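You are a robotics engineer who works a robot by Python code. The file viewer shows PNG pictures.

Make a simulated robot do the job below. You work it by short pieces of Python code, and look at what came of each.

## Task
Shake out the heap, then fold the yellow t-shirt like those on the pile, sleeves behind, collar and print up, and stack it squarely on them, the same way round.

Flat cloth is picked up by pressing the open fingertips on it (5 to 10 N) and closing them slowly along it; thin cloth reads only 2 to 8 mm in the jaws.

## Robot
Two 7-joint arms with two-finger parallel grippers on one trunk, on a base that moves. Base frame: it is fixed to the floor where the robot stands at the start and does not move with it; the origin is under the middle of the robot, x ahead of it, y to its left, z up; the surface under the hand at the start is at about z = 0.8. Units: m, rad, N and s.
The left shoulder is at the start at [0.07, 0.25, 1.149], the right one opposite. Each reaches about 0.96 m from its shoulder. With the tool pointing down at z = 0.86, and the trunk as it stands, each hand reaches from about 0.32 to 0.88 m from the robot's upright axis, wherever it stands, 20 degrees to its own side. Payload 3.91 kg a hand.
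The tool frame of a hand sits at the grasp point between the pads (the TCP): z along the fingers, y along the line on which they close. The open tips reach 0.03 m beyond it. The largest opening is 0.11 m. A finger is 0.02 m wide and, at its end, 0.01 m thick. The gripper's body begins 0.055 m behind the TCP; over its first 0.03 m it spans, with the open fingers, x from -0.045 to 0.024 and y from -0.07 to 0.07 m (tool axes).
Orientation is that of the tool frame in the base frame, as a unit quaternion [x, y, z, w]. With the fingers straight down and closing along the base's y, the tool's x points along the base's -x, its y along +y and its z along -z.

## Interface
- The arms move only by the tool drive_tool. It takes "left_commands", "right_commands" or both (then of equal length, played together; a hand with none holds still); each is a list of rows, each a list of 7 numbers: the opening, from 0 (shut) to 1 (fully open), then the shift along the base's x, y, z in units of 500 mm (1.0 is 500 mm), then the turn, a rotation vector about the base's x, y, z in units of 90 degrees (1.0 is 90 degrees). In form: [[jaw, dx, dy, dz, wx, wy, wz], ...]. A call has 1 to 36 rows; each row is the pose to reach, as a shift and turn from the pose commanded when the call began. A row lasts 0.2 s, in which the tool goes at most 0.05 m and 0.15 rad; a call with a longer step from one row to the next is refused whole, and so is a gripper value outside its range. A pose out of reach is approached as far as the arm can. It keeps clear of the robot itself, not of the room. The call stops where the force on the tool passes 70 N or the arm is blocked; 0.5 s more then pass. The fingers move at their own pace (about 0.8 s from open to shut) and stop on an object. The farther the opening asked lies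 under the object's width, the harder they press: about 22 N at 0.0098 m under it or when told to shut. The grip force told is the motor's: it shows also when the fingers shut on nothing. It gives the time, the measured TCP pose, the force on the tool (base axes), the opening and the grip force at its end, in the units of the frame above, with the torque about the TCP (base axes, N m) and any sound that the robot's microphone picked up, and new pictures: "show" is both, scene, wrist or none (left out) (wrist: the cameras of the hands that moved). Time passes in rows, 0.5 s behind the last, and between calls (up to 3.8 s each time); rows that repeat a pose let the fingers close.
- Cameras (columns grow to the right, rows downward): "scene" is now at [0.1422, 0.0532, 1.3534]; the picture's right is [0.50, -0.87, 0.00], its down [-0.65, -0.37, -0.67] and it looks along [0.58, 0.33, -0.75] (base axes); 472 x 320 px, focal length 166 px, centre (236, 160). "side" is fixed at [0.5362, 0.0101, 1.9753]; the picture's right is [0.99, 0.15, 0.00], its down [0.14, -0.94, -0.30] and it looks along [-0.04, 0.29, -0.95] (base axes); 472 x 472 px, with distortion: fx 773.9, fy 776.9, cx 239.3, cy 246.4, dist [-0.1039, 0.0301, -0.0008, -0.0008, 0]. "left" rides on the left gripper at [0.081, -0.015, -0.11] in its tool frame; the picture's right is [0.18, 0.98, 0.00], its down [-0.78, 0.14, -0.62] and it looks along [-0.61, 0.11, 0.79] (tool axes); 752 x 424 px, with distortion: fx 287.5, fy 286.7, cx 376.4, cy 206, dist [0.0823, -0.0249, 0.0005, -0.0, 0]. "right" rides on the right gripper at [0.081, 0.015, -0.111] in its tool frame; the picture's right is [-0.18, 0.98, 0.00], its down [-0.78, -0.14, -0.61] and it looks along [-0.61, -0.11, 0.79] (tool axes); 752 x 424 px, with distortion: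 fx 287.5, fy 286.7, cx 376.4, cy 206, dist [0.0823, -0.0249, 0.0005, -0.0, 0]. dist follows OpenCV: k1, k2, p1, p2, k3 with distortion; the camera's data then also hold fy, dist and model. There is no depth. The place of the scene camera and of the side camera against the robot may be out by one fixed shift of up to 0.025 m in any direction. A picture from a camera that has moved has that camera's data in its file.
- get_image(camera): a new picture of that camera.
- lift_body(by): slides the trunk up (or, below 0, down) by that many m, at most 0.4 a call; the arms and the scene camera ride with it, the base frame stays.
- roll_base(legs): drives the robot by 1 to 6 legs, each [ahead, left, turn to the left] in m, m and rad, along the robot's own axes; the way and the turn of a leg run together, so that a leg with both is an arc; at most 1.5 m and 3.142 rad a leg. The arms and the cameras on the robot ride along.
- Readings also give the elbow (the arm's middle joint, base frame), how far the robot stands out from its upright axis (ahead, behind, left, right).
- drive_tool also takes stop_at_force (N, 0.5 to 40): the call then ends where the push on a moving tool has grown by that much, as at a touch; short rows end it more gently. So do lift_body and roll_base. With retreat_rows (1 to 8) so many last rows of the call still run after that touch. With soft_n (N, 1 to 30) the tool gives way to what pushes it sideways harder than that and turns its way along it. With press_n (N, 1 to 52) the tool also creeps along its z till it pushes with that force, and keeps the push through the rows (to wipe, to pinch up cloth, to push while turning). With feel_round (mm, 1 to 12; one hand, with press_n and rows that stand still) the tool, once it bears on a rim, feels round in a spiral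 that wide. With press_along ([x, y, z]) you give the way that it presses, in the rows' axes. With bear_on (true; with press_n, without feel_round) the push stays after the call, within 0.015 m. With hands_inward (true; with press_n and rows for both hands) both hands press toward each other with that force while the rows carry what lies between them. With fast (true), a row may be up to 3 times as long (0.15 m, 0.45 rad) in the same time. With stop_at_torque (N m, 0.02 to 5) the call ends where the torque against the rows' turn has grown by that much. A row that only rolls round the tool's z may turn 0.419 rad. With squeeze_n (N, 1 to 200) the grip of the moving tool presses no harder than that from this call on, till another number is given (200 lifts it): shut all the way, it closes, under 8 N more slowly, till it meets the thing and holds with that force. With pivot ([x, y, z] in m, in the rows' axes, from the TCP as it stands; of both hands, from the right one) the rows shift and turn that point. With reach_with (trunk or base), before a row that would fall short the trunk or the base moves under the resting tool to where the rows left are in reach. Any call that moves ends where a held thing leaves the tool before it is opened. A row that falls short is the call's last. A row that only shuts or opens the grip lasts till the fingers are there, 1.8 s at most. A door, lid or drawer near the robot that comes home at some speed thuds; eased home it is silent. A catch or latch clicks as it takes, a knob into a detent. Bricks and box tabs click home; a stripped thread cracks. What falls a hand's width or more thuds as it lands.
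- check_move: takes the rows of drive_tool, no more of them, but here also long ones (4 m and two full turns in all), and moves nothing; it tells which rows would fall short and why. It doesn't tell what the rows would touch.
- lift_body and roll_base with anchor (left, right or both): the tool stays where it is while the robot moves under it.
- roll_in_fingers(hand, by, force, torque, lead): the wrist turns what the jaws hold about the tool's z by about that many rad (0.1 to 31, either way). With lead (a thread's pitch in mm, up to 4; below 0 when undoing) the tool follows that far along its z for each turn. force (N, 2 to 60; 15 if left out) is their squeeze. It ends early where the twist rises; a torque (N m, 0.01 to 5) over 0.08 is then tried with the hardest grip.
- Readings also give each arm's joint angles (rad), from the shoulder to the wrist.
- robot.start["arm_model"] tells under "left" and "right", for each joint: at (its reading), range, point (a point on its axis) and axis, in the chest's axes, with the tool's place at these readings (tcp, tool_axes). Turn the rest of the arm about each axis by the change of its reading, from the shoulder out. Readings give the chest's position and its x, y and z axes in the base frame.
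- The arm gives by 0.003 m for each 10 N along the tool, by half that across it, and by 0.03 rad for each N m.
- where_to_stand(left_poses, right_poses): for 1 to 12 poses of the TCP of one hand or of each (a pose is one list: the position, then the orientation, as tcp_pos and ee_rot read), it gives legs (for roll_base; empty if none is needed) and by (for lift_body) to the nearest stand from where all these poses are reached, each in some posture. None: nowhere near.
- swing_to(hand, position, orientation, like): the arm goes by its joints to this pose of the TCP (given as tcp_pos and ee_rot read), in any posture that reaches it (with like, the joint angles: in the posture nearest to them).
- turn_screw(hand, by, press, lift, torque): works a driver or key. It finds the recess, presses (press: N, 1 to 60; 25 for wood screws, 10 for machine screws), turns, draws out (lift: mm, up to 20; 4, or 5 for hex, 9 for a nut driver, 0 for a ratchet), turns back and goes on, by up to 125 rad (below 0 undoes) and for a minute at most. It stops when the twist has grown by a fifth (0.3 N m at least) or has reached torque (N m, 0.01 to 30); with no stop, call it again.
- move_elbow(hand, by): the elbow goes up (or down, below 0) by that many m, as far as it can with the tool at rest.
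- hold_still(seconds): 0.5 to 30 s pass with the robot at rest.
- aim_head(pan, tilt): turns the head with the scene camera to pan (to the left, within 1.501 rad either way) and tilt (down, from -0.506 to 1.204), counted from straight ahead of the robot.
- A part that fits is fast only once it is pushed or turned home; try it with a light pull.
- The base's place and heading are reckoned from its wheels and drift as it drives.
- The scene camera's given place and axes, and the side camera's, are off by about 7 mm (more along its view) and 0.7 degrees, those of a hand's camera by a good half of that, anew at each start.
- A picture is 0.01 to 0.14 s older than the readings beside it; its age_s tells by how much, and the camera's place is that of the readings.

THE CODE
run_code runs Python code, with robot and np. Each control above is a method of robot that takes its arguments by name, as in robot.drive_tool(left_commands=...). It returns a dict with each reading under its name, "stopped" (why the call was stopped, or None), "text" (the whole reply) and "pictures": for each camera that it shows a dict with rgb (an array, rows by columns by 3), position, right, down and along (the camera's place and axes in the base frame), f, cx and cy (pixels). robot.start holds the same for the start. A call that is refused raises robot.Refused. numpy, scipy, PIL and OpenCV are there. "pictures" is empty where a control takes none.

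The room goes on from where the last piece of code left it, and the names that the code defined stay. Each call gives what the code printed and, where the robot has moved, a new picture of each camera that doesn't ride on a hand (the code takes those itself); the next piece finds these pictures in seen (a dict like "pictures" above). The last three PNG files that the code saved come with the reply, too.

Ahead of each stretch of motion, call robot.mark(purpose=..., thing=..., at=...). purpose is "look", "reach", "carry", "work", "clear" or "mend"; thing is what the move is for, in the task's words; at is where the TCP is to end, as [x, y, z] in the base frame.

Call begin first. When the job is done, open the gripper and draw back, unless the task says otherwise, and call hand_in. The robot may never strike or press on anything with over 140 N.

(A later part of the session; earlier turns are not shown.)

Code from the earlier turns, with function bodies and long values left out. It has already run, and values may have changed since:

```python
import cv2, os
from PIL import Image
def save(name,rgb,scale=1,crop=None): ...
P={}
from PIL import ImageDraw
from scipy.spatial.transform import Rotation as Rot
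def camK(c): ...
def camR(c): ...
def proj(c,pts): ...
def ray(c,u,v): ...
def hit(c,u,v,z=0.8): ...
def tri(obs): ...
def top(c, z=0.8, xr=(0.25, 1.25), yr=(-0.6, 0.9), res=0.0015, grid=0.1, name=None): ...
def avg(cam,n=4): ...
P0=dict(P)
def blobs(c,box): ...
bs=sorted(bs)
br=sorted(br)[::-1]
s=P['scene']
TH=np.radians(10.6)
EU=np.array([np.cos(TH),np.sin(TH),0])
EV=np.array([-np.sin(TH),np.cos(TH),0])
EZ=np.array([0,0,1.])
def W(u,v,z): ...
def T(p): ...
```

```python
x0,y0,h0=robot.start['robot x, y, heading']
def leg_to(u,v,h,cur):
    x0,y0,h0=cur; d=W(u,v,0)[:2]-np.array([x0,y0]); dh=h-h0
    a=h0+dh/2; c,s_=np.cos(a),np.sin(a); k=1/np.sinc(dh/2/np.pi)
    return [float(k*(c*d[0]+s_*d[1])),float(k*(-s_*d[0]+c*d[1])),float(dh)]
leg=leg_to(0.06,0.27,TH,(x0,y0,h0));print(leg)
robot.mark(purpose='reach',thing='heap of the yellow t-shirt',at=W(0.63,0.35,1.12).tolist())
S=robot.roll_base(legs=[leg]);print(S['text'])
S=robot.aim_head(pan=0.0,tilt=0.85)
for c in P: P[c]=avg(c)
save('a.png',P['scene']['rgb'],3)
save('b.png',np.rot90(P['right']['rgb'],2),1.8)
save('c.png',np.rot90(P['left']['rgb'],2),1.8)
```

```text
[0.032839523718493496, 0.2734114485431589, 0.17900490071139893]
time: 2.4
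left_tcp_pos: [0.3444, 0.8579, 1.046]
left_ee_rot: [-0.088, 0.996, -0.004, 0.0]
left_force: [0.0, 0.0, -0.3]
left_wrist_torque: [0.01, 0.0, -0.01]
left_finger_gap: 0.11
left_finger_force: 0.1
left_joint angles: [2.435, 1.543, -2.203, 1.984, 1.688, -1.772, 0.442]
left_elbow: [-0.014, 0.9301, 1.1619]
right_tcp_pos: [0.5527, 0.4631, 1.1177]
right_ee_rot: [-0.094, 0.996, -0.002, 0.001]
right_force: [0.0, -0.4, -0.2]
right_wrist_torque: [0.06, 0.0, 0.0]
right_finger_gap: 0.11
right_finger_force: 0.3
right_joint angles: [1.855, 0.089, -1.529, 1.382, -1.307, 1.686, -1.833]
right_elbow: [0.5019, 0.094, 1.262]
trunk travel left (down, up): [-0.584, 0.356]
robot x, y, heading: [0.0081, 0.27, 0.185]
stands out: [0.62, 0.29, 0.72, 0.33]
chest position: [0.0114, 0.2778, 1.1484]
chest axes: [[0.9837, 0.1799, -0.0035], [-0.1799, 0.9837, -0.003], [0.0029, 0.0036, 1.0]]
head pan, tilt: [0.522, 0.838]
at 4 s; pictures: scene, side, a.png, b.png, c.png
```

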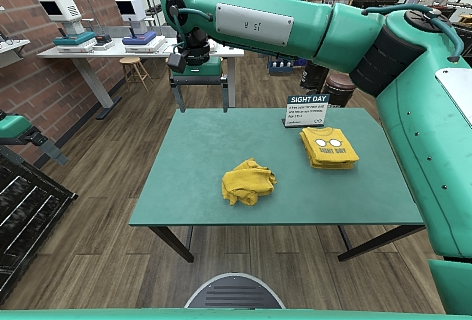

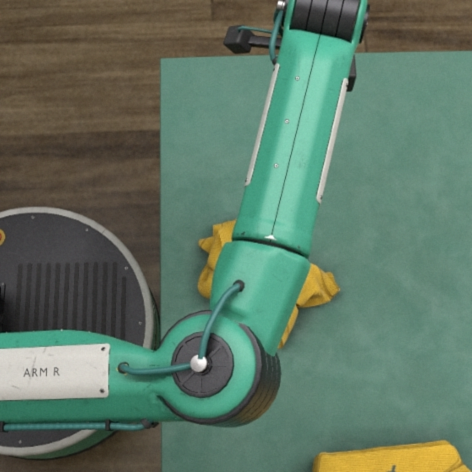

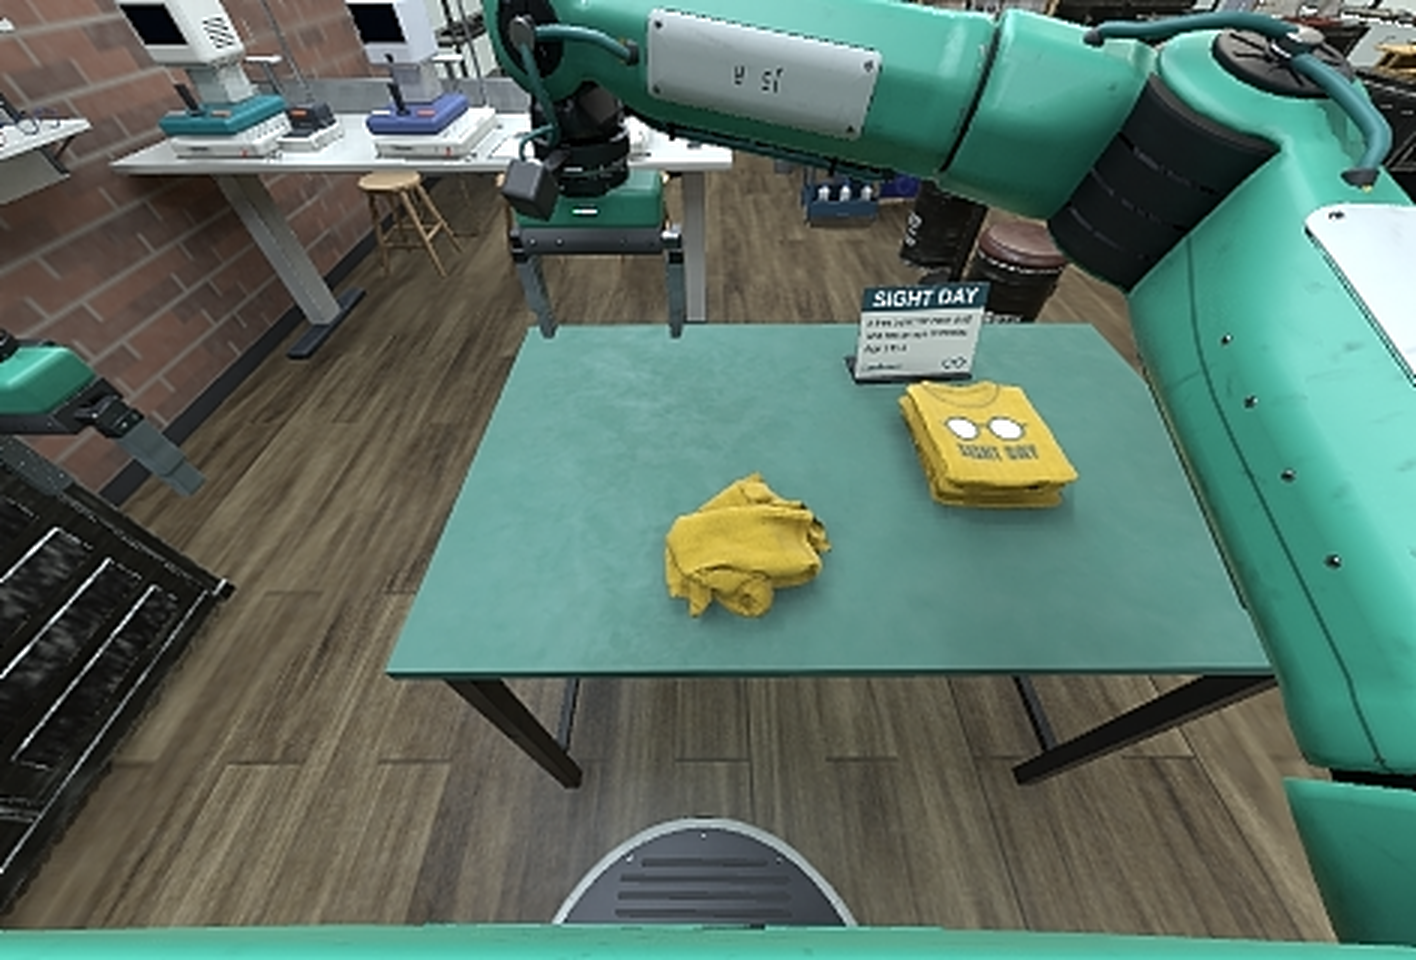

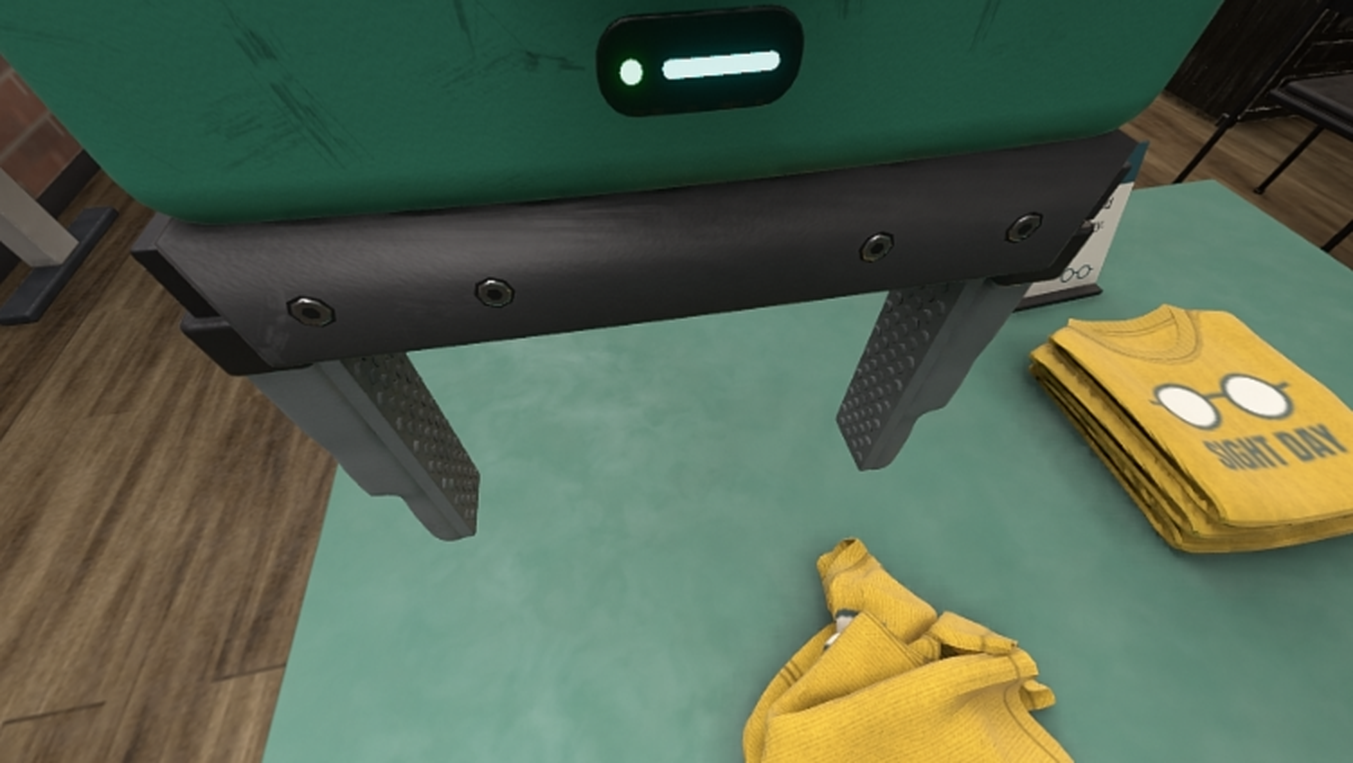

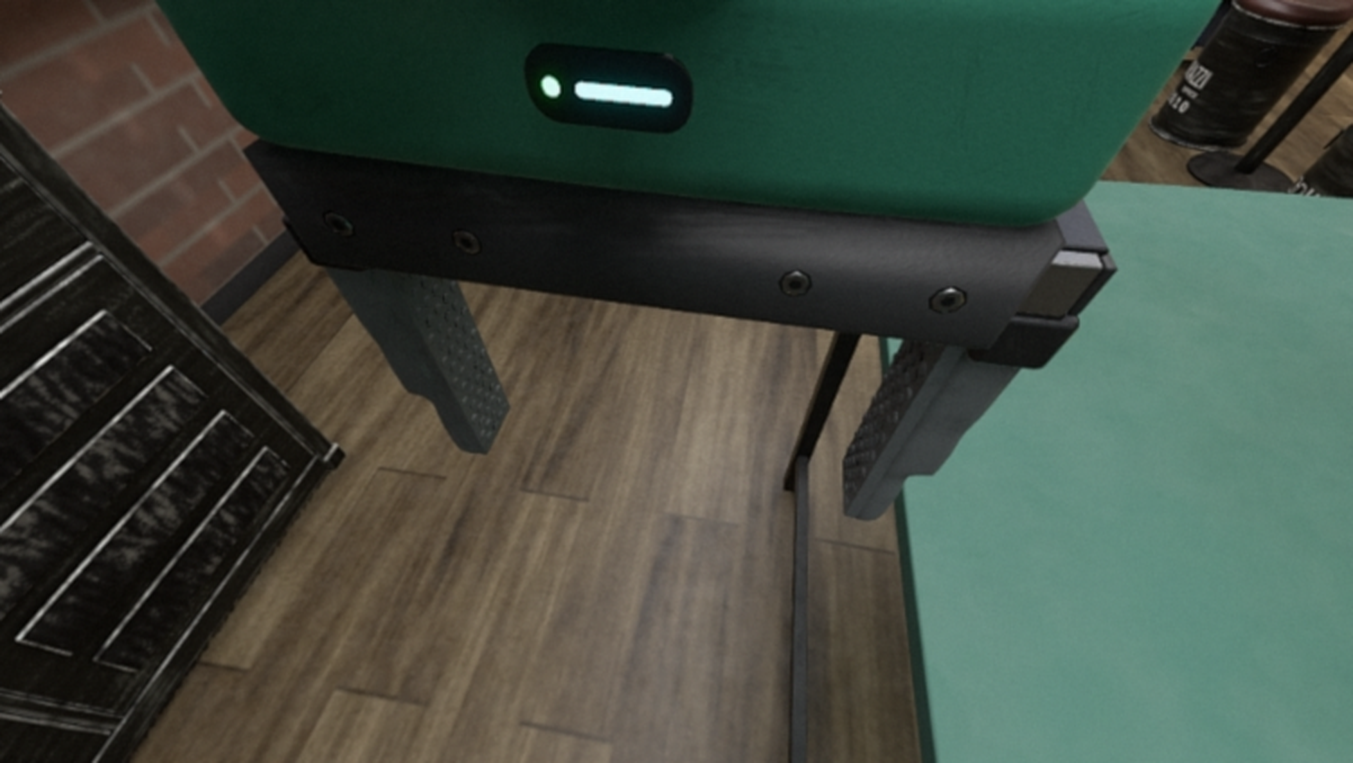

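```python
def topT(c,z=0.803,ur=(0.38,1.15),vr=(-0.3,0.68),res=0.001,grid=0.05,name=None,alpha=55):
    us=np.arange(ur[1],ur[0],-res); vs=np.arange(vr[1],vr[0],-res)
    U,V=np.meshgrid(us,vs,indexing='ij')
    pts=U.ravel()[:,None]*EU+V.ravel()[:,None]*EV+z*EZ
    uv=proj(c,pts).astype(np.float32)
    im=cv2.remap(np.ascontiguousarray(c['rgb']).astype(np.uint8),uv[:,0].reshape(U.shape),uv[:,1].reshape(U.shape),cv2.INTER_CUBIC)
    im=Image.fromarray(im);dr=ImageDraw.Draw(im,'RGBA')
    if grid:
        for x in np.arange(np.ceil(ur[0]/grid)*grid,ur[1],grid):
            r=(ur[1]-x)/res; dr.line([(0,r),(im.width,r)],fill=(255,255,255,alpha)); dr.text((2,r),'%.2f'%x,fill=(255,30,30,255))
        for y in np.arange(np.ceil(vr[0]/grid)*grid,vr[1],grid):
            q=(vr[1]-y)/res; dr.line([(q,0),(q,im.height)],fill=(255,255,255,alpha)); dr.text((q+2,2),'%.2f'%y,fill=(255,30,30,255))
    if name: im.save(name)
    return im
s=P['scene']
print([T(hit(s,u/3,v/3,0.8)).round(3) for u,v in [(387,672),(530,324),(1091,324),(1268,665)]])
bs=sorted(blobs(s,(310,135,345,150)));br=sorted(blobs(P['right'],(20,180,130,220)))[::-1];print(bs,br)
for a,b in zip(bs,br):
    p,e=tri([(s,a[0],a[1]),(P['right'],b[0],b[1])]);print(T(p),e)
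bs0=sorted(blobs(P0['scene'],(295,140,338,160)));br0=sorted(blobs(P0['right'],(300,170,400,230)))[::-1]
for a,b in zip(br0,br):
    p,e=tri([(P0['right'],a[0],a[1]),(P['right'],b[0],b[1])]);print('rr',T(p),e)
topT(P0['side'],z=0.815,ur=(0.42,0.76),vr=(0.06,0.40),res=0.0004,grid=0.02,name='a.png')
topT(P['right'],z=0.815,ur=(0.42,0.76),vr=(0.06,0.40),res=0.0004,grid=0.02,name='b.png')
topT(P0['right'],z=0.815,ur=(0.42,0.76),vr=(0.06,0.40),res=0.0004,grid=0.02,name='c.png')

R0=Rot.from_matrix(np.diag([-1.,1,-1]))
def ori(yaw=0,lean=(0,0)):
    # yaw (deg) from table axes; lean=(deg the tips point toward +u, deg toward +v)
    a,b=np.radians(lean)
    return Rot.from_rotvec(-EV*a+EU*b)*Rot.from_rotvec(EZ*(TH+np.radians(yaw)))*R0
ST={}
def upd(r):
    global S; S=r
    for h in('left','right'):
        ST[h]=dict(p=np.array(r[h+'_tcp_pos']),R=Rot.from_quat(r[h+'_ee_rot']))
JAW={'left':1.0,'right':1.0}
upd(S)
def brief(r=None):
    r=r or S
    print('t',r['time'],'stopped',r['stopped'],'chest z',r['chest position'][2])
    for h in('left','right'):
        print(' ',h,T(r[h+'_tcp_pos']).round(4),'F',T(r[h+'_force']).round(1),'gap',r[h+'_finger_gap'],'gf',r[h+'_finger_force'],'elbow',T(r[h+'_elbow']).round(2),'q',r[h+'_joint angles'])
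    known=('time','left_','right_','trunk tr','robot x','stands','chest','head pan')
    for l in r['text'].split('\n'):
        if l and not l.startswith(known): print('  >',l)
from scipy.spatial.transform import Slerp
from scipy.interpolate import PchipInterpolator
def plan(wps,step=0.04,rstep=0.12,ease=True,n=None,hold=0):
    # wps: {hand:[(uvz or None, Rot or None, jaw or None),...]} same count for both hands
    hs=list(wps); K=len(wps[hs[0]]); D={}
    for h in hs:
        ps=[ST[h]['p']];Rs=[ST[h]['R']];js=[JAW[h]]
        for p,R,j in wps[h]:
            ps.append(ps[-1] if p is None else W(*p));Rs.append(Rs[-1] if R is None else R);js.append(js[-1] if j is None else j)
        D[h]=(np.array(ps),Rs,np.array(js))
    seg=[max(max(np.linalg.norm(D[h][0][k+1]-D[h][0][k])/step,(D[h][1][k+1]*D[h][1][k].inv()).magnitude()/rstep,0.3) for h in hs) for k in range(K)]
    t=np.r_[0,np.cumsum(seg)]
    N=n or int(np.ceil(t[-1]*(1.1 if ease else 1)))+(1 if ease else 0)
    while True:
        x=np.arange(1,N+1)/N
        if ease and N>3:
            w=np.ones(N);w[0]=0.55;w[-1]=0.4;w[-2]=0.8;x=np.cumsum(w)/w.sum()
        tt=np.clip(x*t[-1],0,t[-1]);out={};ok=True
        for h in hs:
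            ps,Rs,js=D[h]
            pp=PchipInterpolator(t,ps)(tt) if K>1 else ps[0]+(ps[1]-ps[0])*(tt/t[-1])[:,None]
            RR=Slerp(t,Rot.concatenate(Rs))(tt);jj=np.interp(tt,t,js)
            dp=np.linalg.norm(np.diff(np.vstack([ps[0],pp]),axis=0),axis=1).max()
            Ra=Rot.concatenate([Rs[0],RR]);dr=(Ra[1:]*Ra[:-1].inv()).magnitude().max()
            if dp>0.049 or dr>0.147: ok=False
            rv=(RR*Rs[0].inv()).as_rotvec()
            rows=np.c_[np.clip(jj,0,1),(pp-ps[0])/0.5,rv/(np.pi/2)].tolist()
            out[h+'_commands']=rows+[rows[-1]]*hold
        if ok: return out
        N+=1
def run(rows,**kw):
    r=robot.drive_tool(**rows,**kw);upd(r)
    for h in('left','right'):
        if h+'_commands' in rows: JAW[h]=rows[h+'_commands'][-1][0]
    brief(r);return r
def go(wps,step=0.04,rstep=0.12,ease=True,n=None,hold=0,**kw): return run(plan(wps,step,rstep,ease,n,hold),**kw)
def chk(wps,**kw):
    rows=plan(wps,**kw);r=robot.check_move(**rows);print(len(list(rows.values())[0]),'rows:',r['text'])
def snap(*cams,n=3):
    for c in cams or ('scene','side','left','right'): P[c]=avg(c,n)
brief()
```

```text
[array([0.414, 0.621, 0.8  ]), array([1.111, 0.624, 0.8  ]), array([ 1.111, -0.512,  0.8  ]), array([ 0.419, -0.356,  0.8  ])]
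[(np.float64(320.4594594594595), np.float64(142.27027027027026), np.int32(37)), (np.float64(334.70212765957444), np.float64(142.40425531914894), np.int32(47))] [(np.float64(91.23636363636363), np.float64(197.81038961038962), np.int32(385)), (np.float64(53.41031390134529), np.float64(203.1928251121076), np.int32(446))]
[ 0.73670898 -0.09672687  0.86658572] [0.0013715912900272482, 0.0013715912900271572]
[ 0.73681086 -0.1584693   0.86556071] [0.0013088832436822747, 0.0013088832436823977]
rr [ 0.73723584 -0.0994832   0.86521414] [0.0012041669765000271, 0.0012041669764998489]
rr [ 0.73774326 -0.16200248  0.86395987] [0.000908890552941791, 0.0009088905529414421]
t 3.8 stopped None chest z 1.1487
  left [0.4966 0.7784 1.0465] F [ 0.1  0.2 -0.1] gap 0.11 gf 0.1 elbow [0.16 0.92 1.16] q [2.435, 1.543, -2.203, 1.984, 1.686, -1.772, 0.442]
  right [0.6285 0.3523 1.1178] F [-0.3 -0.7  0. ] gap 0.11 gf 0.0 elbow [0.51 0.   1.26] q [1.855, 0.087, -1.529, 1.382, -1.307, 1.684, -1.833]
at 4 s; pictures: a.png, b.png, c.png
```

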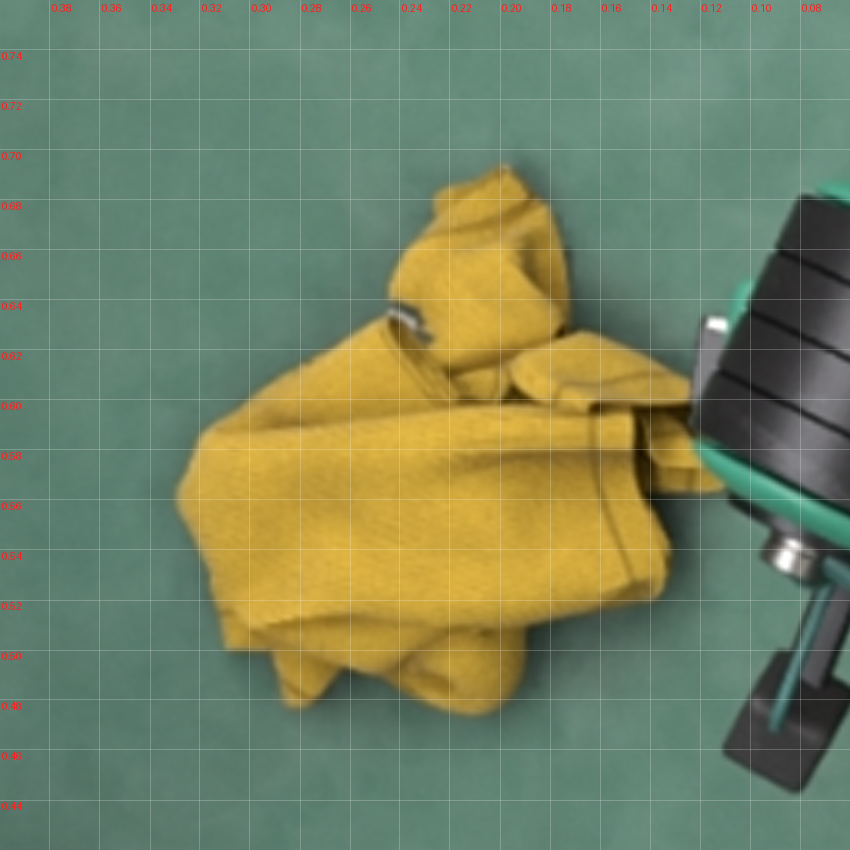

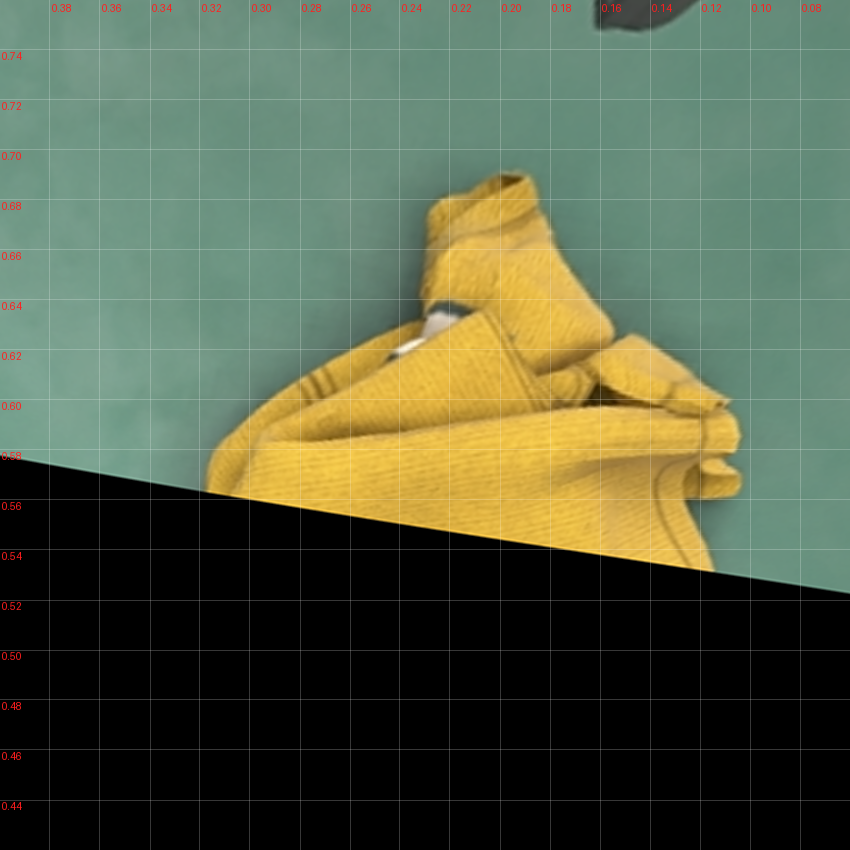

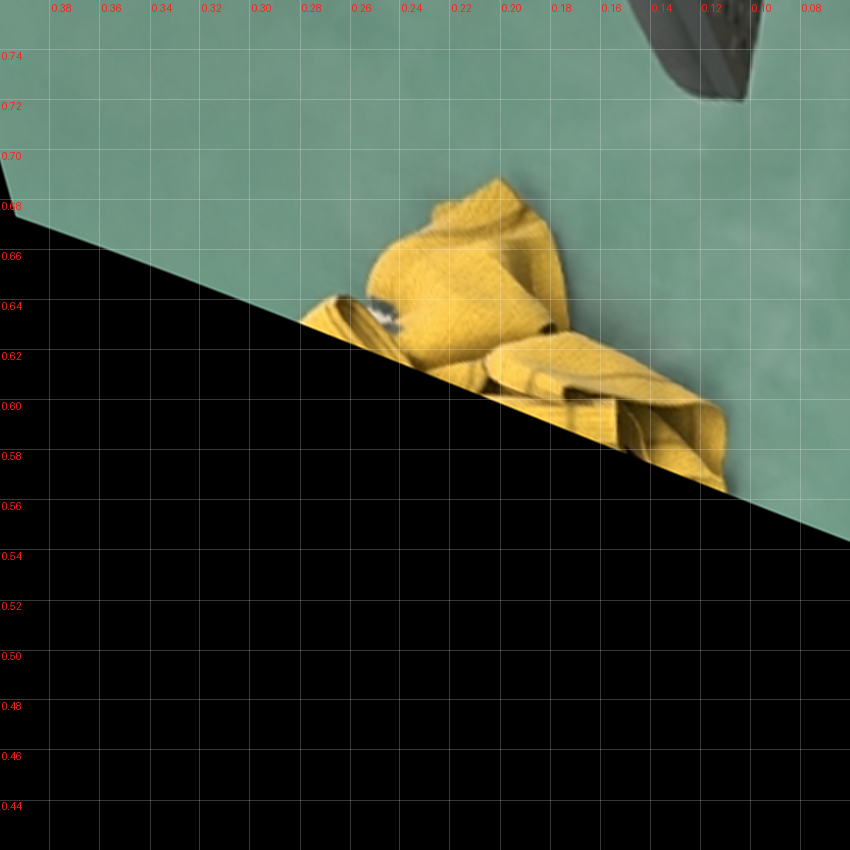

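```python
for yaw in (90,60,-90):
    print('yaw',yaw);chk({'right':[((0.535,0.16,0.93),ori(yaw),0.55),((0.526,0.148,0.84),None,None)]})
    chk({'right':[((0.535,0.16,0.93),ori(yaw),0.55),((0.526,0.148,0.84),None,None),((0.6,0.22,1.15),None,None)]},step=0.045)
AM=robot.start['arm_model']
def fk(h,q):
    m=AM[h];R=np.eye(3);t=np.zeros(3);pts=[]
    for i in range(7):
        a=np.array(m['axis'][i]);p=np.array(m['point'][i]);pts.append(R@p+t)
        Ri=Rot.from_rotvec(a/np.linalg.norm(a)*(q[i]-m['at'][i])).as_matrix()
        t=R@(p-Ri@p)+t;R=R@Ri
    return R@np.array(m['tcp'])+t,R@np.array(m['tool_axes']).T,np.array(pts)
from scipy.optimize import least_squares
def ik(h,uvz,Rt,q0=None,dz=0):
    C=np.array(S['chest axes']).T;c=np.array(S['chest position'])+[0,0,dz]
    p=C.T@(W(*uvz)-c);Rm=C.T@Rt.as_matrix();q0=np.array(q0 if q0 is not None else S[h+'_joint angles'])
    rg=np.array(AM[h]['range'])
    def f(q):
        a,b,_=fk(h,q);return np.r_[(a-p)*10,Rot.from_matrix(b@Rm.T).as_rotvec()*2,(q-q0)*0.01]
    r=least_squares(f,np.clip(q0,rg[:,0]+.03,rg[:,1]-.03),bounds=(rg[:,0]+.02,rg[:,1]-.02))
    return r.x.round(2),round(np.linalg.norm(r.fun[:6]),3),T(C@fk(h,r.x)[2][3]+c).round(2)
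for yaw in (0,90,-90):
    print(yaw,'R',ik('right',(0.526,0.148,0.84),ori(yaw)),'L',ik('left',(0.526,0.42,0.84),ori(yaw)))
```

```text
yaw 90
18 rows: right hand would fall short: row 13, 14, 15, 16, 17, 18 (row 13: joint 7 at its end (1 is at the shoulder); short by 0.017 m and 0.087 rad; another posture of the arm reaches the last pose; with reach_with the robot looks for a place from which the rows are in reach)
Traceback (most recent call last):
  File "code8", line 4, in <module>
    chk({'right':[((0.535,0.16,0.93),ori(yaw),0.55),((0.526,0.148,0.84),None,None),((0.6,0.22,1.15),None,None)]},step=0.045)
    ~~~^^^^^^^^^^^^^^^^^^^^^^^^^^^^^^^^^^^^^^^^^^^^^^^^^^^^^^^^^^^^^^^^^^^^^^^^^^^^^^^^^^^^^^^^^^^^^^^^^^^^^^^^^^^^^^^^^^^^^
  File "code7", line 85, in chk
    rows=plan(wps,**kw);r=robot.check_move(**rows);print(len(list(rows.values())[0]),'rows:',r['text'])
                          ~~~~~~~~~~~~~~~~^^^^^^^^
Refused: the rows must be a list of 1 to 36 entries
at 4 s; pictures: scene, side
```

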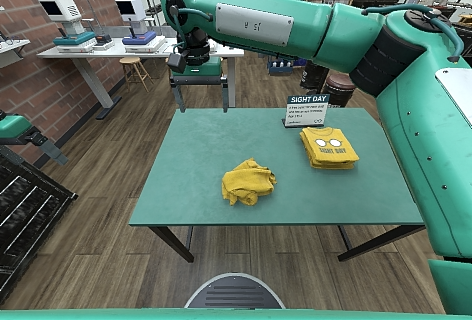

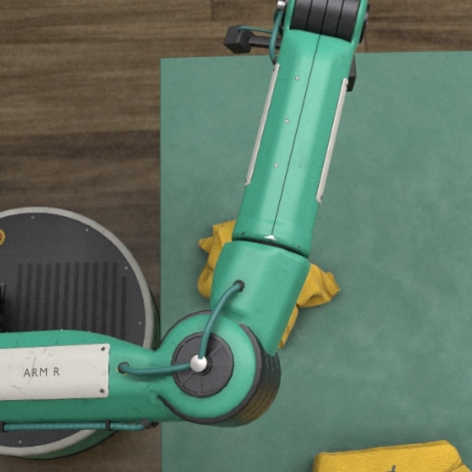

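```python
AM=robot.start['arm_model']
def fk(h,q):
    m=AM[h];R=np.eye(3);t=np.zeros(3);pts=[]
    for i in range(7):
        a=np.array(m['axis'][i]);p=np.array(m['point'][i]);pts.append(R@p+t)
        Ri=Rot.from_rotvec(a/np.linalg.norm(a)*(q[i]-m['at'][i])).as_matrix()
        t=R@(p-Ri@p)+t;R=R@Ri
    return R@np.array(m['tcp'])+t,R@np.array(m['tool_axes']).T,np.array(pts)
from scipy.optimize import least_squares
def ik(h,uvz,Rt,q0=None,dz=0):
    C=np.array(S['chest axes']).T;c=np.array(S['chest position'])+[0,0,dz]
    p=C.T@(W(*uvz)-c);Rm=C.T@Rt.as_matrix();q0=np.array(q0 if q0 is not None else S[h+'_joint angles'])
    rg=np.array(AM[h]['range'])
    def f(q):
        a,b,_=fk(h,q);return np.r_[(a-p)*10,Rot.from_matrix(b@Rm.T).as_rotvec()*2,(q-q0)*0.01]
    r=least_squares(f,np.clip(q0,rg[:,0]+.03,rg[:,1]-.03),bounds=(rg[:,0]+.02,rg[:,1]-.02))
    return r.x.round(2).tolist(),round(float(np.linalg.norm(r.fun[:6])),3),T(C@fk(h,r.x)[2][3]+c).round(2).tolist()
for yaw in (0,60,90,-90):
    print(yaw,'R',ik('right',(0.526,0.148,0.84),ori(yaw)),'\n   L',ik('left',(0.526,0.42,0.84),ori(yaw)))
for z in (1.2,1.3,1.4):
  for ln in (0,30,60):
    print(z,ln,ik('right',(0.62,0.2,z),ori(0,(ln,0))),ik('right',(0.62,0.2,z),ori(-90,(ln,0)))[:2])
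def plan(wps,step=0.045,rstep=0.135,ease=True,n=None,hold=0):
    hs=list(wps); K=len(wps[hs[0]]); D={}
    for h in hs:
        ps=[ST[h]['p']];Rs=[ST[h]['R']];js=[JAW[h]]
        for p,R,j in wps[h]:
            ps.append(ps[-1] if p is None else W(*p));Rs.append(Rs[-1] if R is None else R);js.append(js[-1] if j is None else j)
        D[h]=(np.array(ps),Rs,np.array(js))
    seg=[max(max(np.linalg.norm(D[h][0][k+1]-D[h][0][k])/step,(D[h][1][k+1]*D[h][1][k].inv()).magnitude()/rstep,0.3) for h in hs) for k in range(K)]
    t=np.r_[0,np.cumsum(seg)];td=np.linspace(0,t[-1],600);F={};sp=np.full(599,1e-4)
    for h in hs:
        ps,Rs,js=D[h]
        F[h]=(PchipInterpolator(t,ps),Slerp(t,Rot.concatenate(Rs)))
        pp=F[h][0](td);RR=F[h][1](td)
        sp=np.maximum(sp,np.maximum(np.linalg.norm(np.diff(pp,axis=0),axis=1)/step,(RR[1:]*RR[:-1].inv()).magnitude()/rstep))
    sa=np.r_[0,np.cumsum(sp)]
    N=n or max(1,int(np.ceil(sa[-1]+(1.25 if ease else 0))))
    w=np.ones(N)
    if ease and N>3: w[0]=0.55;w[-1]=0.4;w[-2]=0.8
    tt=np.clip(np.interp(np.cumsum(w)/w.sum()*sa[-1],sa,td),0,t[-1]);out={}
    for h in hs:
        ps,Rs,js=D[h]
        pp=F[h][0](tt);RR=F[h][1](tt);jj=np.interp(tt,t,js)
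        rows=np.c_[np.clip(jj,0,1),(pp-ps[0])/0.5,(RR*Rs[0].inv()).as_rotvec()/(np.pi/2)].tolist()
        out[h+'_commands']=rows+[rows[-1]]*hold
    return out
def go(wps,step=0.045,rstep=0.135,ease=True,n=None,hold=0,**kw): return run(plan(wps,step,rstep,ease,n,hold),**kw)
for yaw in (60,-90):
    print('yaw',yaw);chk({'right':[((0.535,0.16,0.93),ori(yaw),0.55),((0.526,0.148,0.84),None,None)]})
```

```text
0 R ([1.5, 0.63, -1.82, 2.05, -1.76, 1.34, -1.7], 0.0, [0.46, -0.21, 1.12]) 
   L ([1.68, 0.68, -2.05, 2.08, 1.44, -1.17, 1.41], 0.0, [0.45, 0.75, 1.18])
60 R ([1.55, 0.62, -1.89, 2.05, -1.74, 1.29, -2.74], 0.0, [0.46, -0.2, 1.14]) 
   L ([1.65, 0.69, -2.02, 2.08, 1.43, -1.2, 2.46], 0.0, [0.45, 0.76, 1.17])
90 R ([2.07, 0.24, -2.55, 2.11, -1.63, 0.64, -2.98], 0.227, [0.48, -0.07, 1.32]) 
   L ([2.06, 0.38, -2.55, 2.08, 1.69, -0.7, 2.98], 0.004, [0.47, 0.65, 1.31])
-90 R ([1.38, 0.65, -1.69, 2.05, -1.81, 1.44, -0.15], 0.0, [0.45, -0.21, 1.08]) 
   L ([1.72, 0.66, -2.1, 2.08, 1.46, -1.14, -0.15], 0.0, [0.45, 0.75, 1.19])
1.2 0 ([1.95, 0.41, -1.46, 1.55, -1.22, 1.83, -1.94], 0.0, [0.47, -0.13, 1.29]) ([2.11, 0.41, -1.69, 1.55, -1.08, 1.68, -0.44], 0.0)
1.2 30 ([2.01, 0.5, -1.5, 1.88, -1.63, 1.62, -1.77], 0.0, [0.45, -0.16, 1.3]) ([1.97, 0.5, -1.45, 1.88, -1.66, 1.66, -0.2], 0.0)
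1.2 60 ([1.98, 0.53, -1.56, 2.15, -2.2, 1.6, -1.54], 0.0, [0.45, -0.17, 1.29]) ([1.64, 0.48, -1.2, 2.15, -2.39, 1.84, -0.19], 0.0)
1.3 0 ([2.07, 0.34, -1.4, 1.35, -1.15, 1.98, -2.0], 0.0, [0.46, -0.1, 1.34]) ([2.23, 0.34, -1.66, 1.35, -0.99, 1.83, -0.52], 0.0)
1.3 30 ([2.13, 0.45, -1.43, 1.7, -1.51, 1.72, -1.89], 0.0, [0.44, -0.14, 1.35]) ([2.17, 0.45, -1.47, 1.7, -1.49, 1.69, -0.32], 0.0)
1.3 60 ([2.13, 0.52, -1.48, 2.0, -2.02, 1.6, -1.69], 0.0, [0.43, -0.17, 1.34]) ([1.88, 0.47, -1.19, 2.0, -2.17, 1.81, -0.24], 0.0)
1.4 0 ([2.37, 0.23, -1.7, 1.05, -0.9, 1.99, -2.23], 0.0, [0.4, -0.05, 1.43]) ([2.37, 0.23, -1.7, 1.05, -0.9, 1.99, -0.65], 0.0)
1.4 30 ([2.26, 0.37, -1.39, 1.45, -1.44, 1.82, -2.04], 0.0, [0.42, -0.11, 1.39]) ([2.32, 0.38, -1.48, 1.45, -1.38, 1.76, -0.48], 0.0)
1.4 60 ([2.27, 0.48, -1.43, 1.8, -1.87, 1.61, -1.85], 0.0, [0.4, -0.15, 1.39]) ([2.11, 0.44, -1.23, 1.8, -2.0, 1.76, -0.34], 0.0)
yaw 60
12 rows: every row is in reach
yaw -90
15 rows: every row is in reach
at 4 s; pictures: scene, side
```

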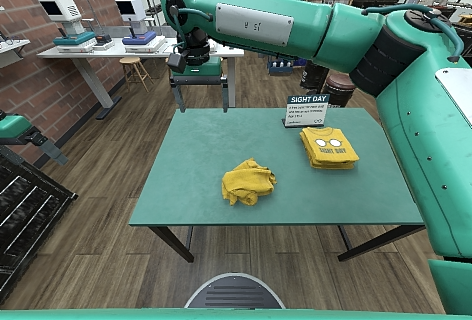

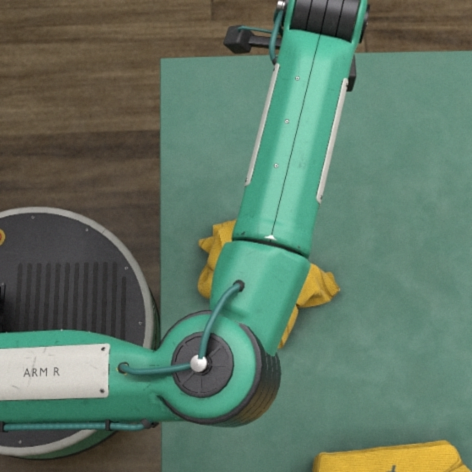

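```python
robot.mark(purpose='reach',thing='hem of the yellow t-shirt in the heap',at=W(0.528,0.148,0.84).tolist())
go({'right':[((0.55,0.19,0.99),ori(-55),0.6),((0.528,0.148,0.915),ori(-70),0.55)]})
snap('right','scene')
def markpts(c,pts,rot=False,scale=1.6,name='a.png',crop=None):
    im=Image.fromarray(c['rgb']).resize((int(c['rgb'].shape[1]*scale),int(c['rgb'].shape[0]*scale)),Image.LANCZOS);dr=ImageDraw.Draw(im)
    for p in pts:
        u,v=(proj(c,W(*p))[0]+.5)*scale;dr.ellipse([u-3,v-3,u+3,v+3],outline=(255,0,0),width=2)
    if crop: im=im.crop([int(x*scale) for x in crop])
    if rot: im=im.rotate(180)
    im.save(name)
markpts(P['right'],[(0.528,0.148,0.83)],rot=True)
topT(P['right'],z=0.83,ur=(0.42,0.70),vr=(0.04,0.32),res=0.0004,grid=0.02,name='b.png')
```

```text
t 7.0 stopped None chest z 1.1483
  left [0.4966 0.7783 1.0466] F [0.  0.1 0. ] gap 0.11 gf 0.1 elbow [0.16 0.92 1.16] q [2.435, 1.543, -2.203, 1.981, 1.686, -1.772, 0.438]
  right [0.5265 0.1469 0.9166] F [ 0.1 -0.  -0.6] gap 0.0601 gf 0.1 elbow [ 0.45 -0.21  1.18] q [1.681, 0.651, -1.812, 2.101, -1.588, 1.375, -0.485]
  > right joints allow a turn about the tool's z of: [3.491, -2.443]
at 7 s; pictures: scene, side, a.png, b.png
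```

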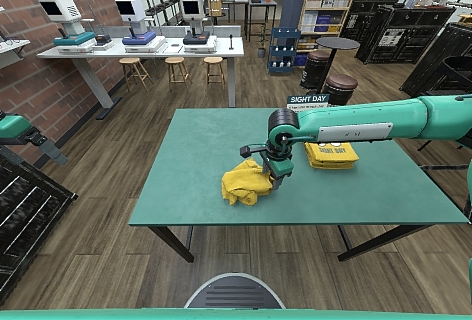

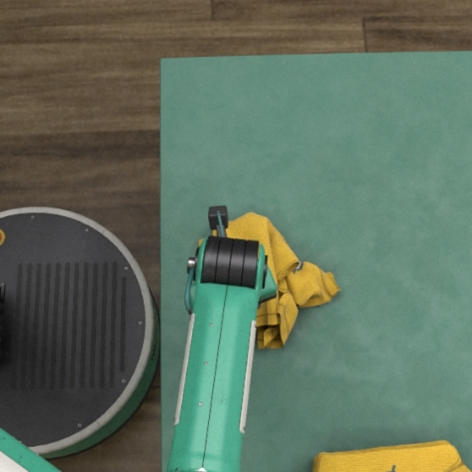

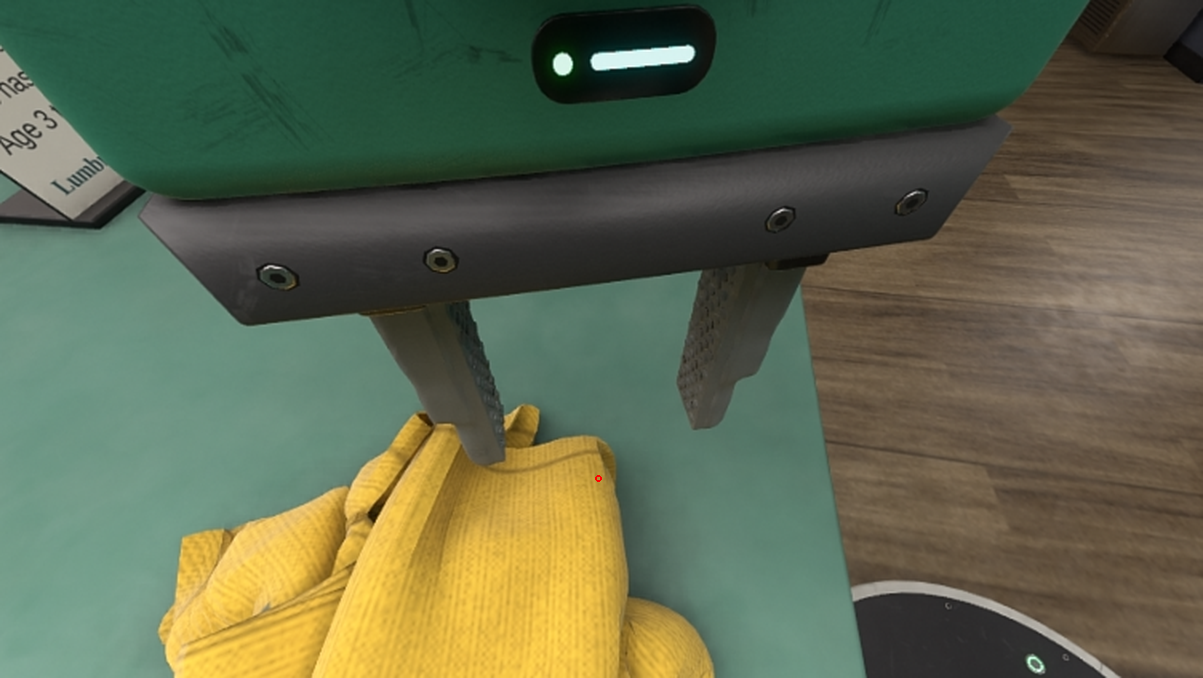

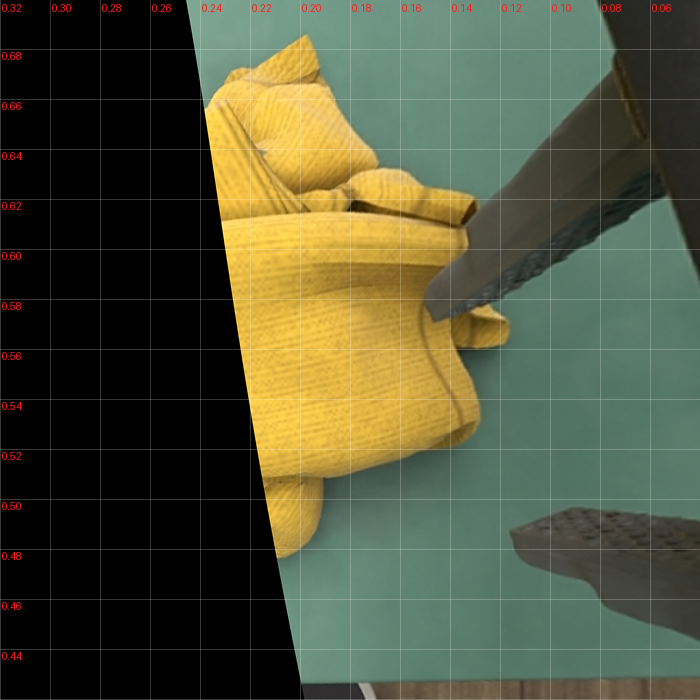

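```python
go({'right':[((0.529,0.144,0.838),None,None)]},step=0.03)
go({'right':[(None,None,0.0)]},n=5,ease=False)
snap('right');save('a.png',np.rot90(P['right']['rgb'],2),1.6)
```

```text
t 8.1 stopped None chest z 1.147
  left [0.4964 0.7785 1.0468] F [ 0.1 -0.  -0.1] gap 0.11 gf 0.0 elbow [0.16 0.92 1.16] q [2.436, 1.543, -2.201, 1.981, 1.688, -1.773, 0.438]
  right [0.5294 0.1446 0.8393] F [ 0.  -0.5  6.1] gap 0.06 gf 0.1 elbow [ 0.46 -0.21  1.14] q [1.567, 0.632, -1.897, 2.053, -1.738, 1.278, -0.48]
  > right joints allow a turn about the tool's z of: [3.491, -2.443]
t 10.8 stopped None chest z 1.1469
  left [0.4964 0.7784 1.0465] F [ 0.   0.2 -0.2] gap 0.11 gf 0.1 elbow [0.16 0.92 1.16] q [2.436, 1.541, -2.201, 1.979, 1.689, -1.773, 0.438]
  right [0.5296 0.1446 0.84  ] F [ 0.1 -1.   5.9] gap 0.0059 gf 13.5 elbow [ 0.46 -0.21  1.14] q [1.566, 0.632, -1.895, 2.051, -1.735, 1.279, -0.482]
  > right joints allow a turn about the tool's z of: [3.491, -2.443]
at 11 s; pictures: scene, side, a.png
```

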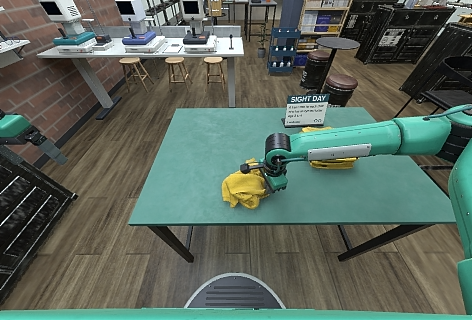

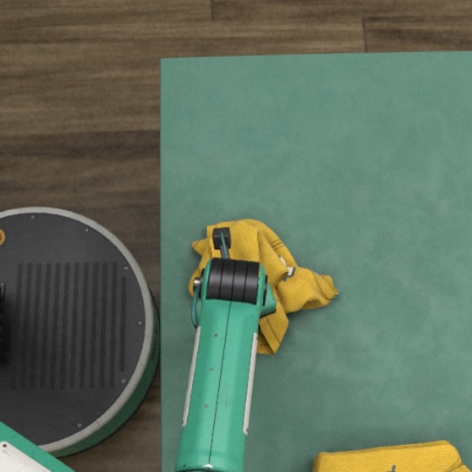

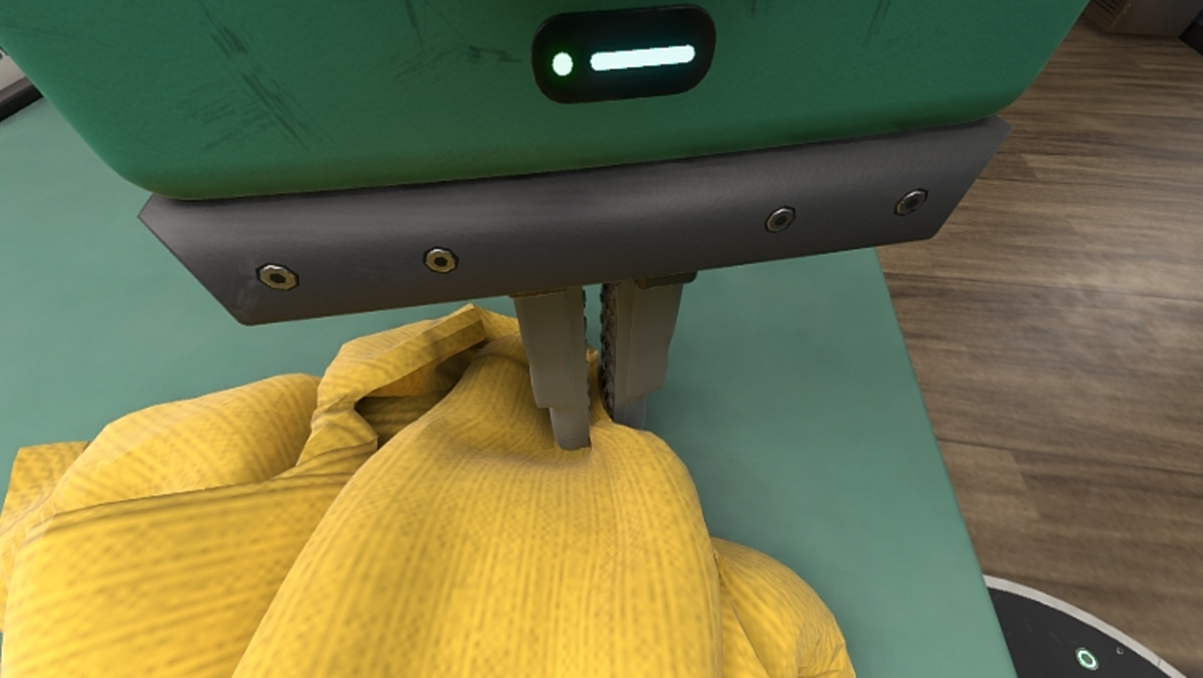

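```python
wp={'right':[((0.56,0.18,1.0),None,None),((0.66,0.24,1.40),ori(-90,(35,0)),None)]}
chk(wp)
robot.mark(purpose='work',thing='shake out the yellow t-shirt',at=W(0.66,0.24,1.40).tolist())
go(wp,hold=2)
snap()
save('a.png',P['scene']['rgb'],3)
save('b.png',np.rot90(P['right']['rgb'],2),1.4)
```

```text
15 rows: every row is in reach
t 15.2 stopped None chest z 1.1482
  left [0.4967 0.7784 1.0465] F [0.  0.1 0. ] gap 0.11 gf 0.1 elbow [0.16 0.92 1.16] q [2.435, 1.543, -2.203, 1.983, 1.688, -1.772, 0.44]
  right [0.6596 0.2402 1.3972] F [-0.2 -0.1 -0.7] gap 0.005 gf 21.8 elbow [ 0.42 -0.08  1.41] q [2.306, 0.281, -1.515, 1.358, -1.473, 1.688, -0.494]
  > right joints allow a turn about the tool's z of: [3.491, -2.443]
at 17 s; pictures: scene, side, a.png, b.png
```

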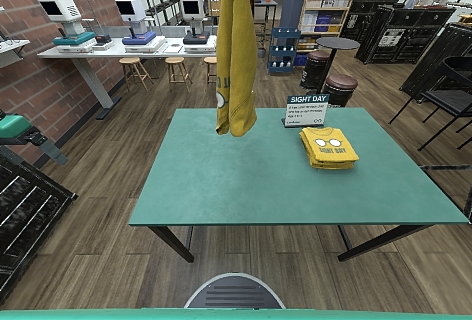

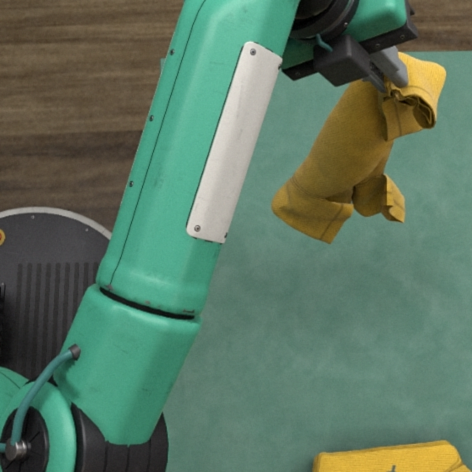

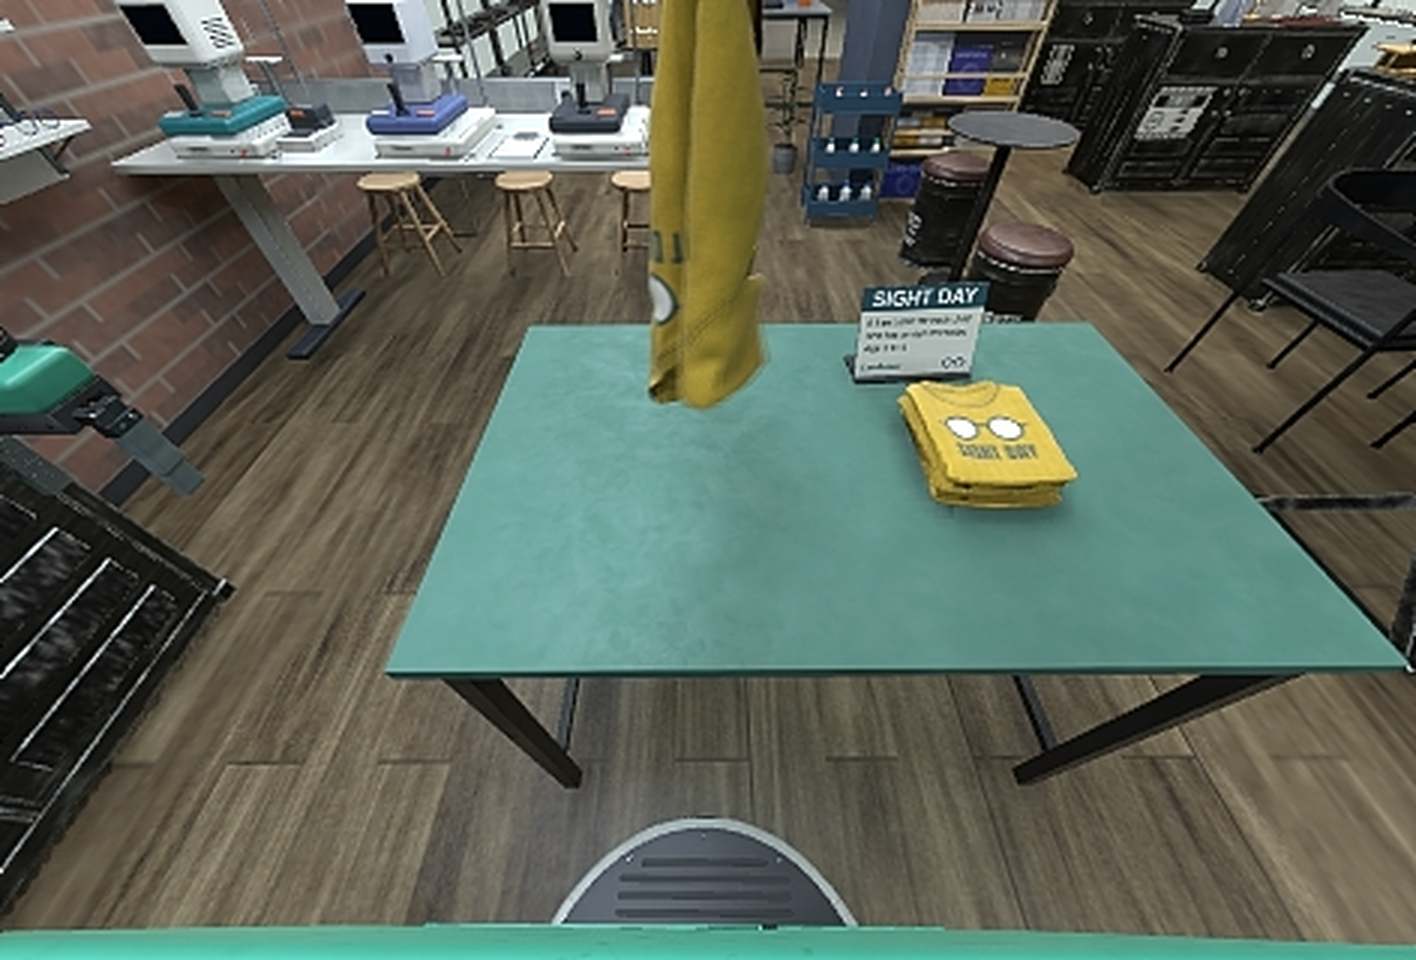

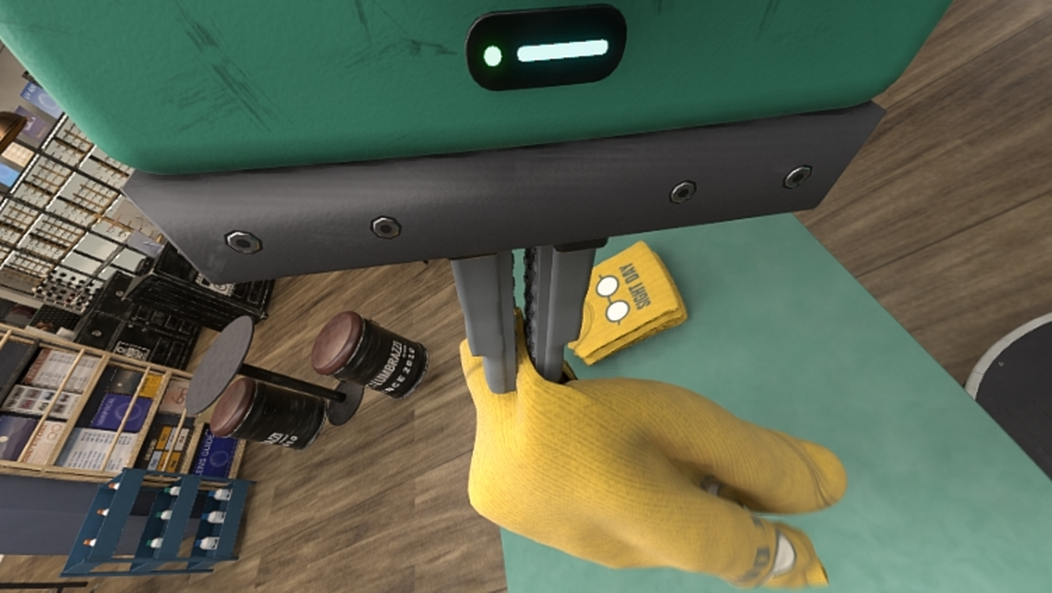

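```python
robot.mark(purpose='look',thing='hanging yellow t-shirt',at=W(0.66,0.24,1.40).tolist())
upd(robot.aim_head(pan=0.0,tilt=0.5))
snap(n=4)
save('a.png',P['scene']['rgb'],5,(170,30,310,230))
save('b.png',P['side']['rgb'],4.5,(255,30,472,260))
save('c.png',np.rot90(P['right']['rgb'],2),3.5,(310,190,630,424))
```

```text
at 18 s; pictures: scene, side, a.png, b.png, c.png
```

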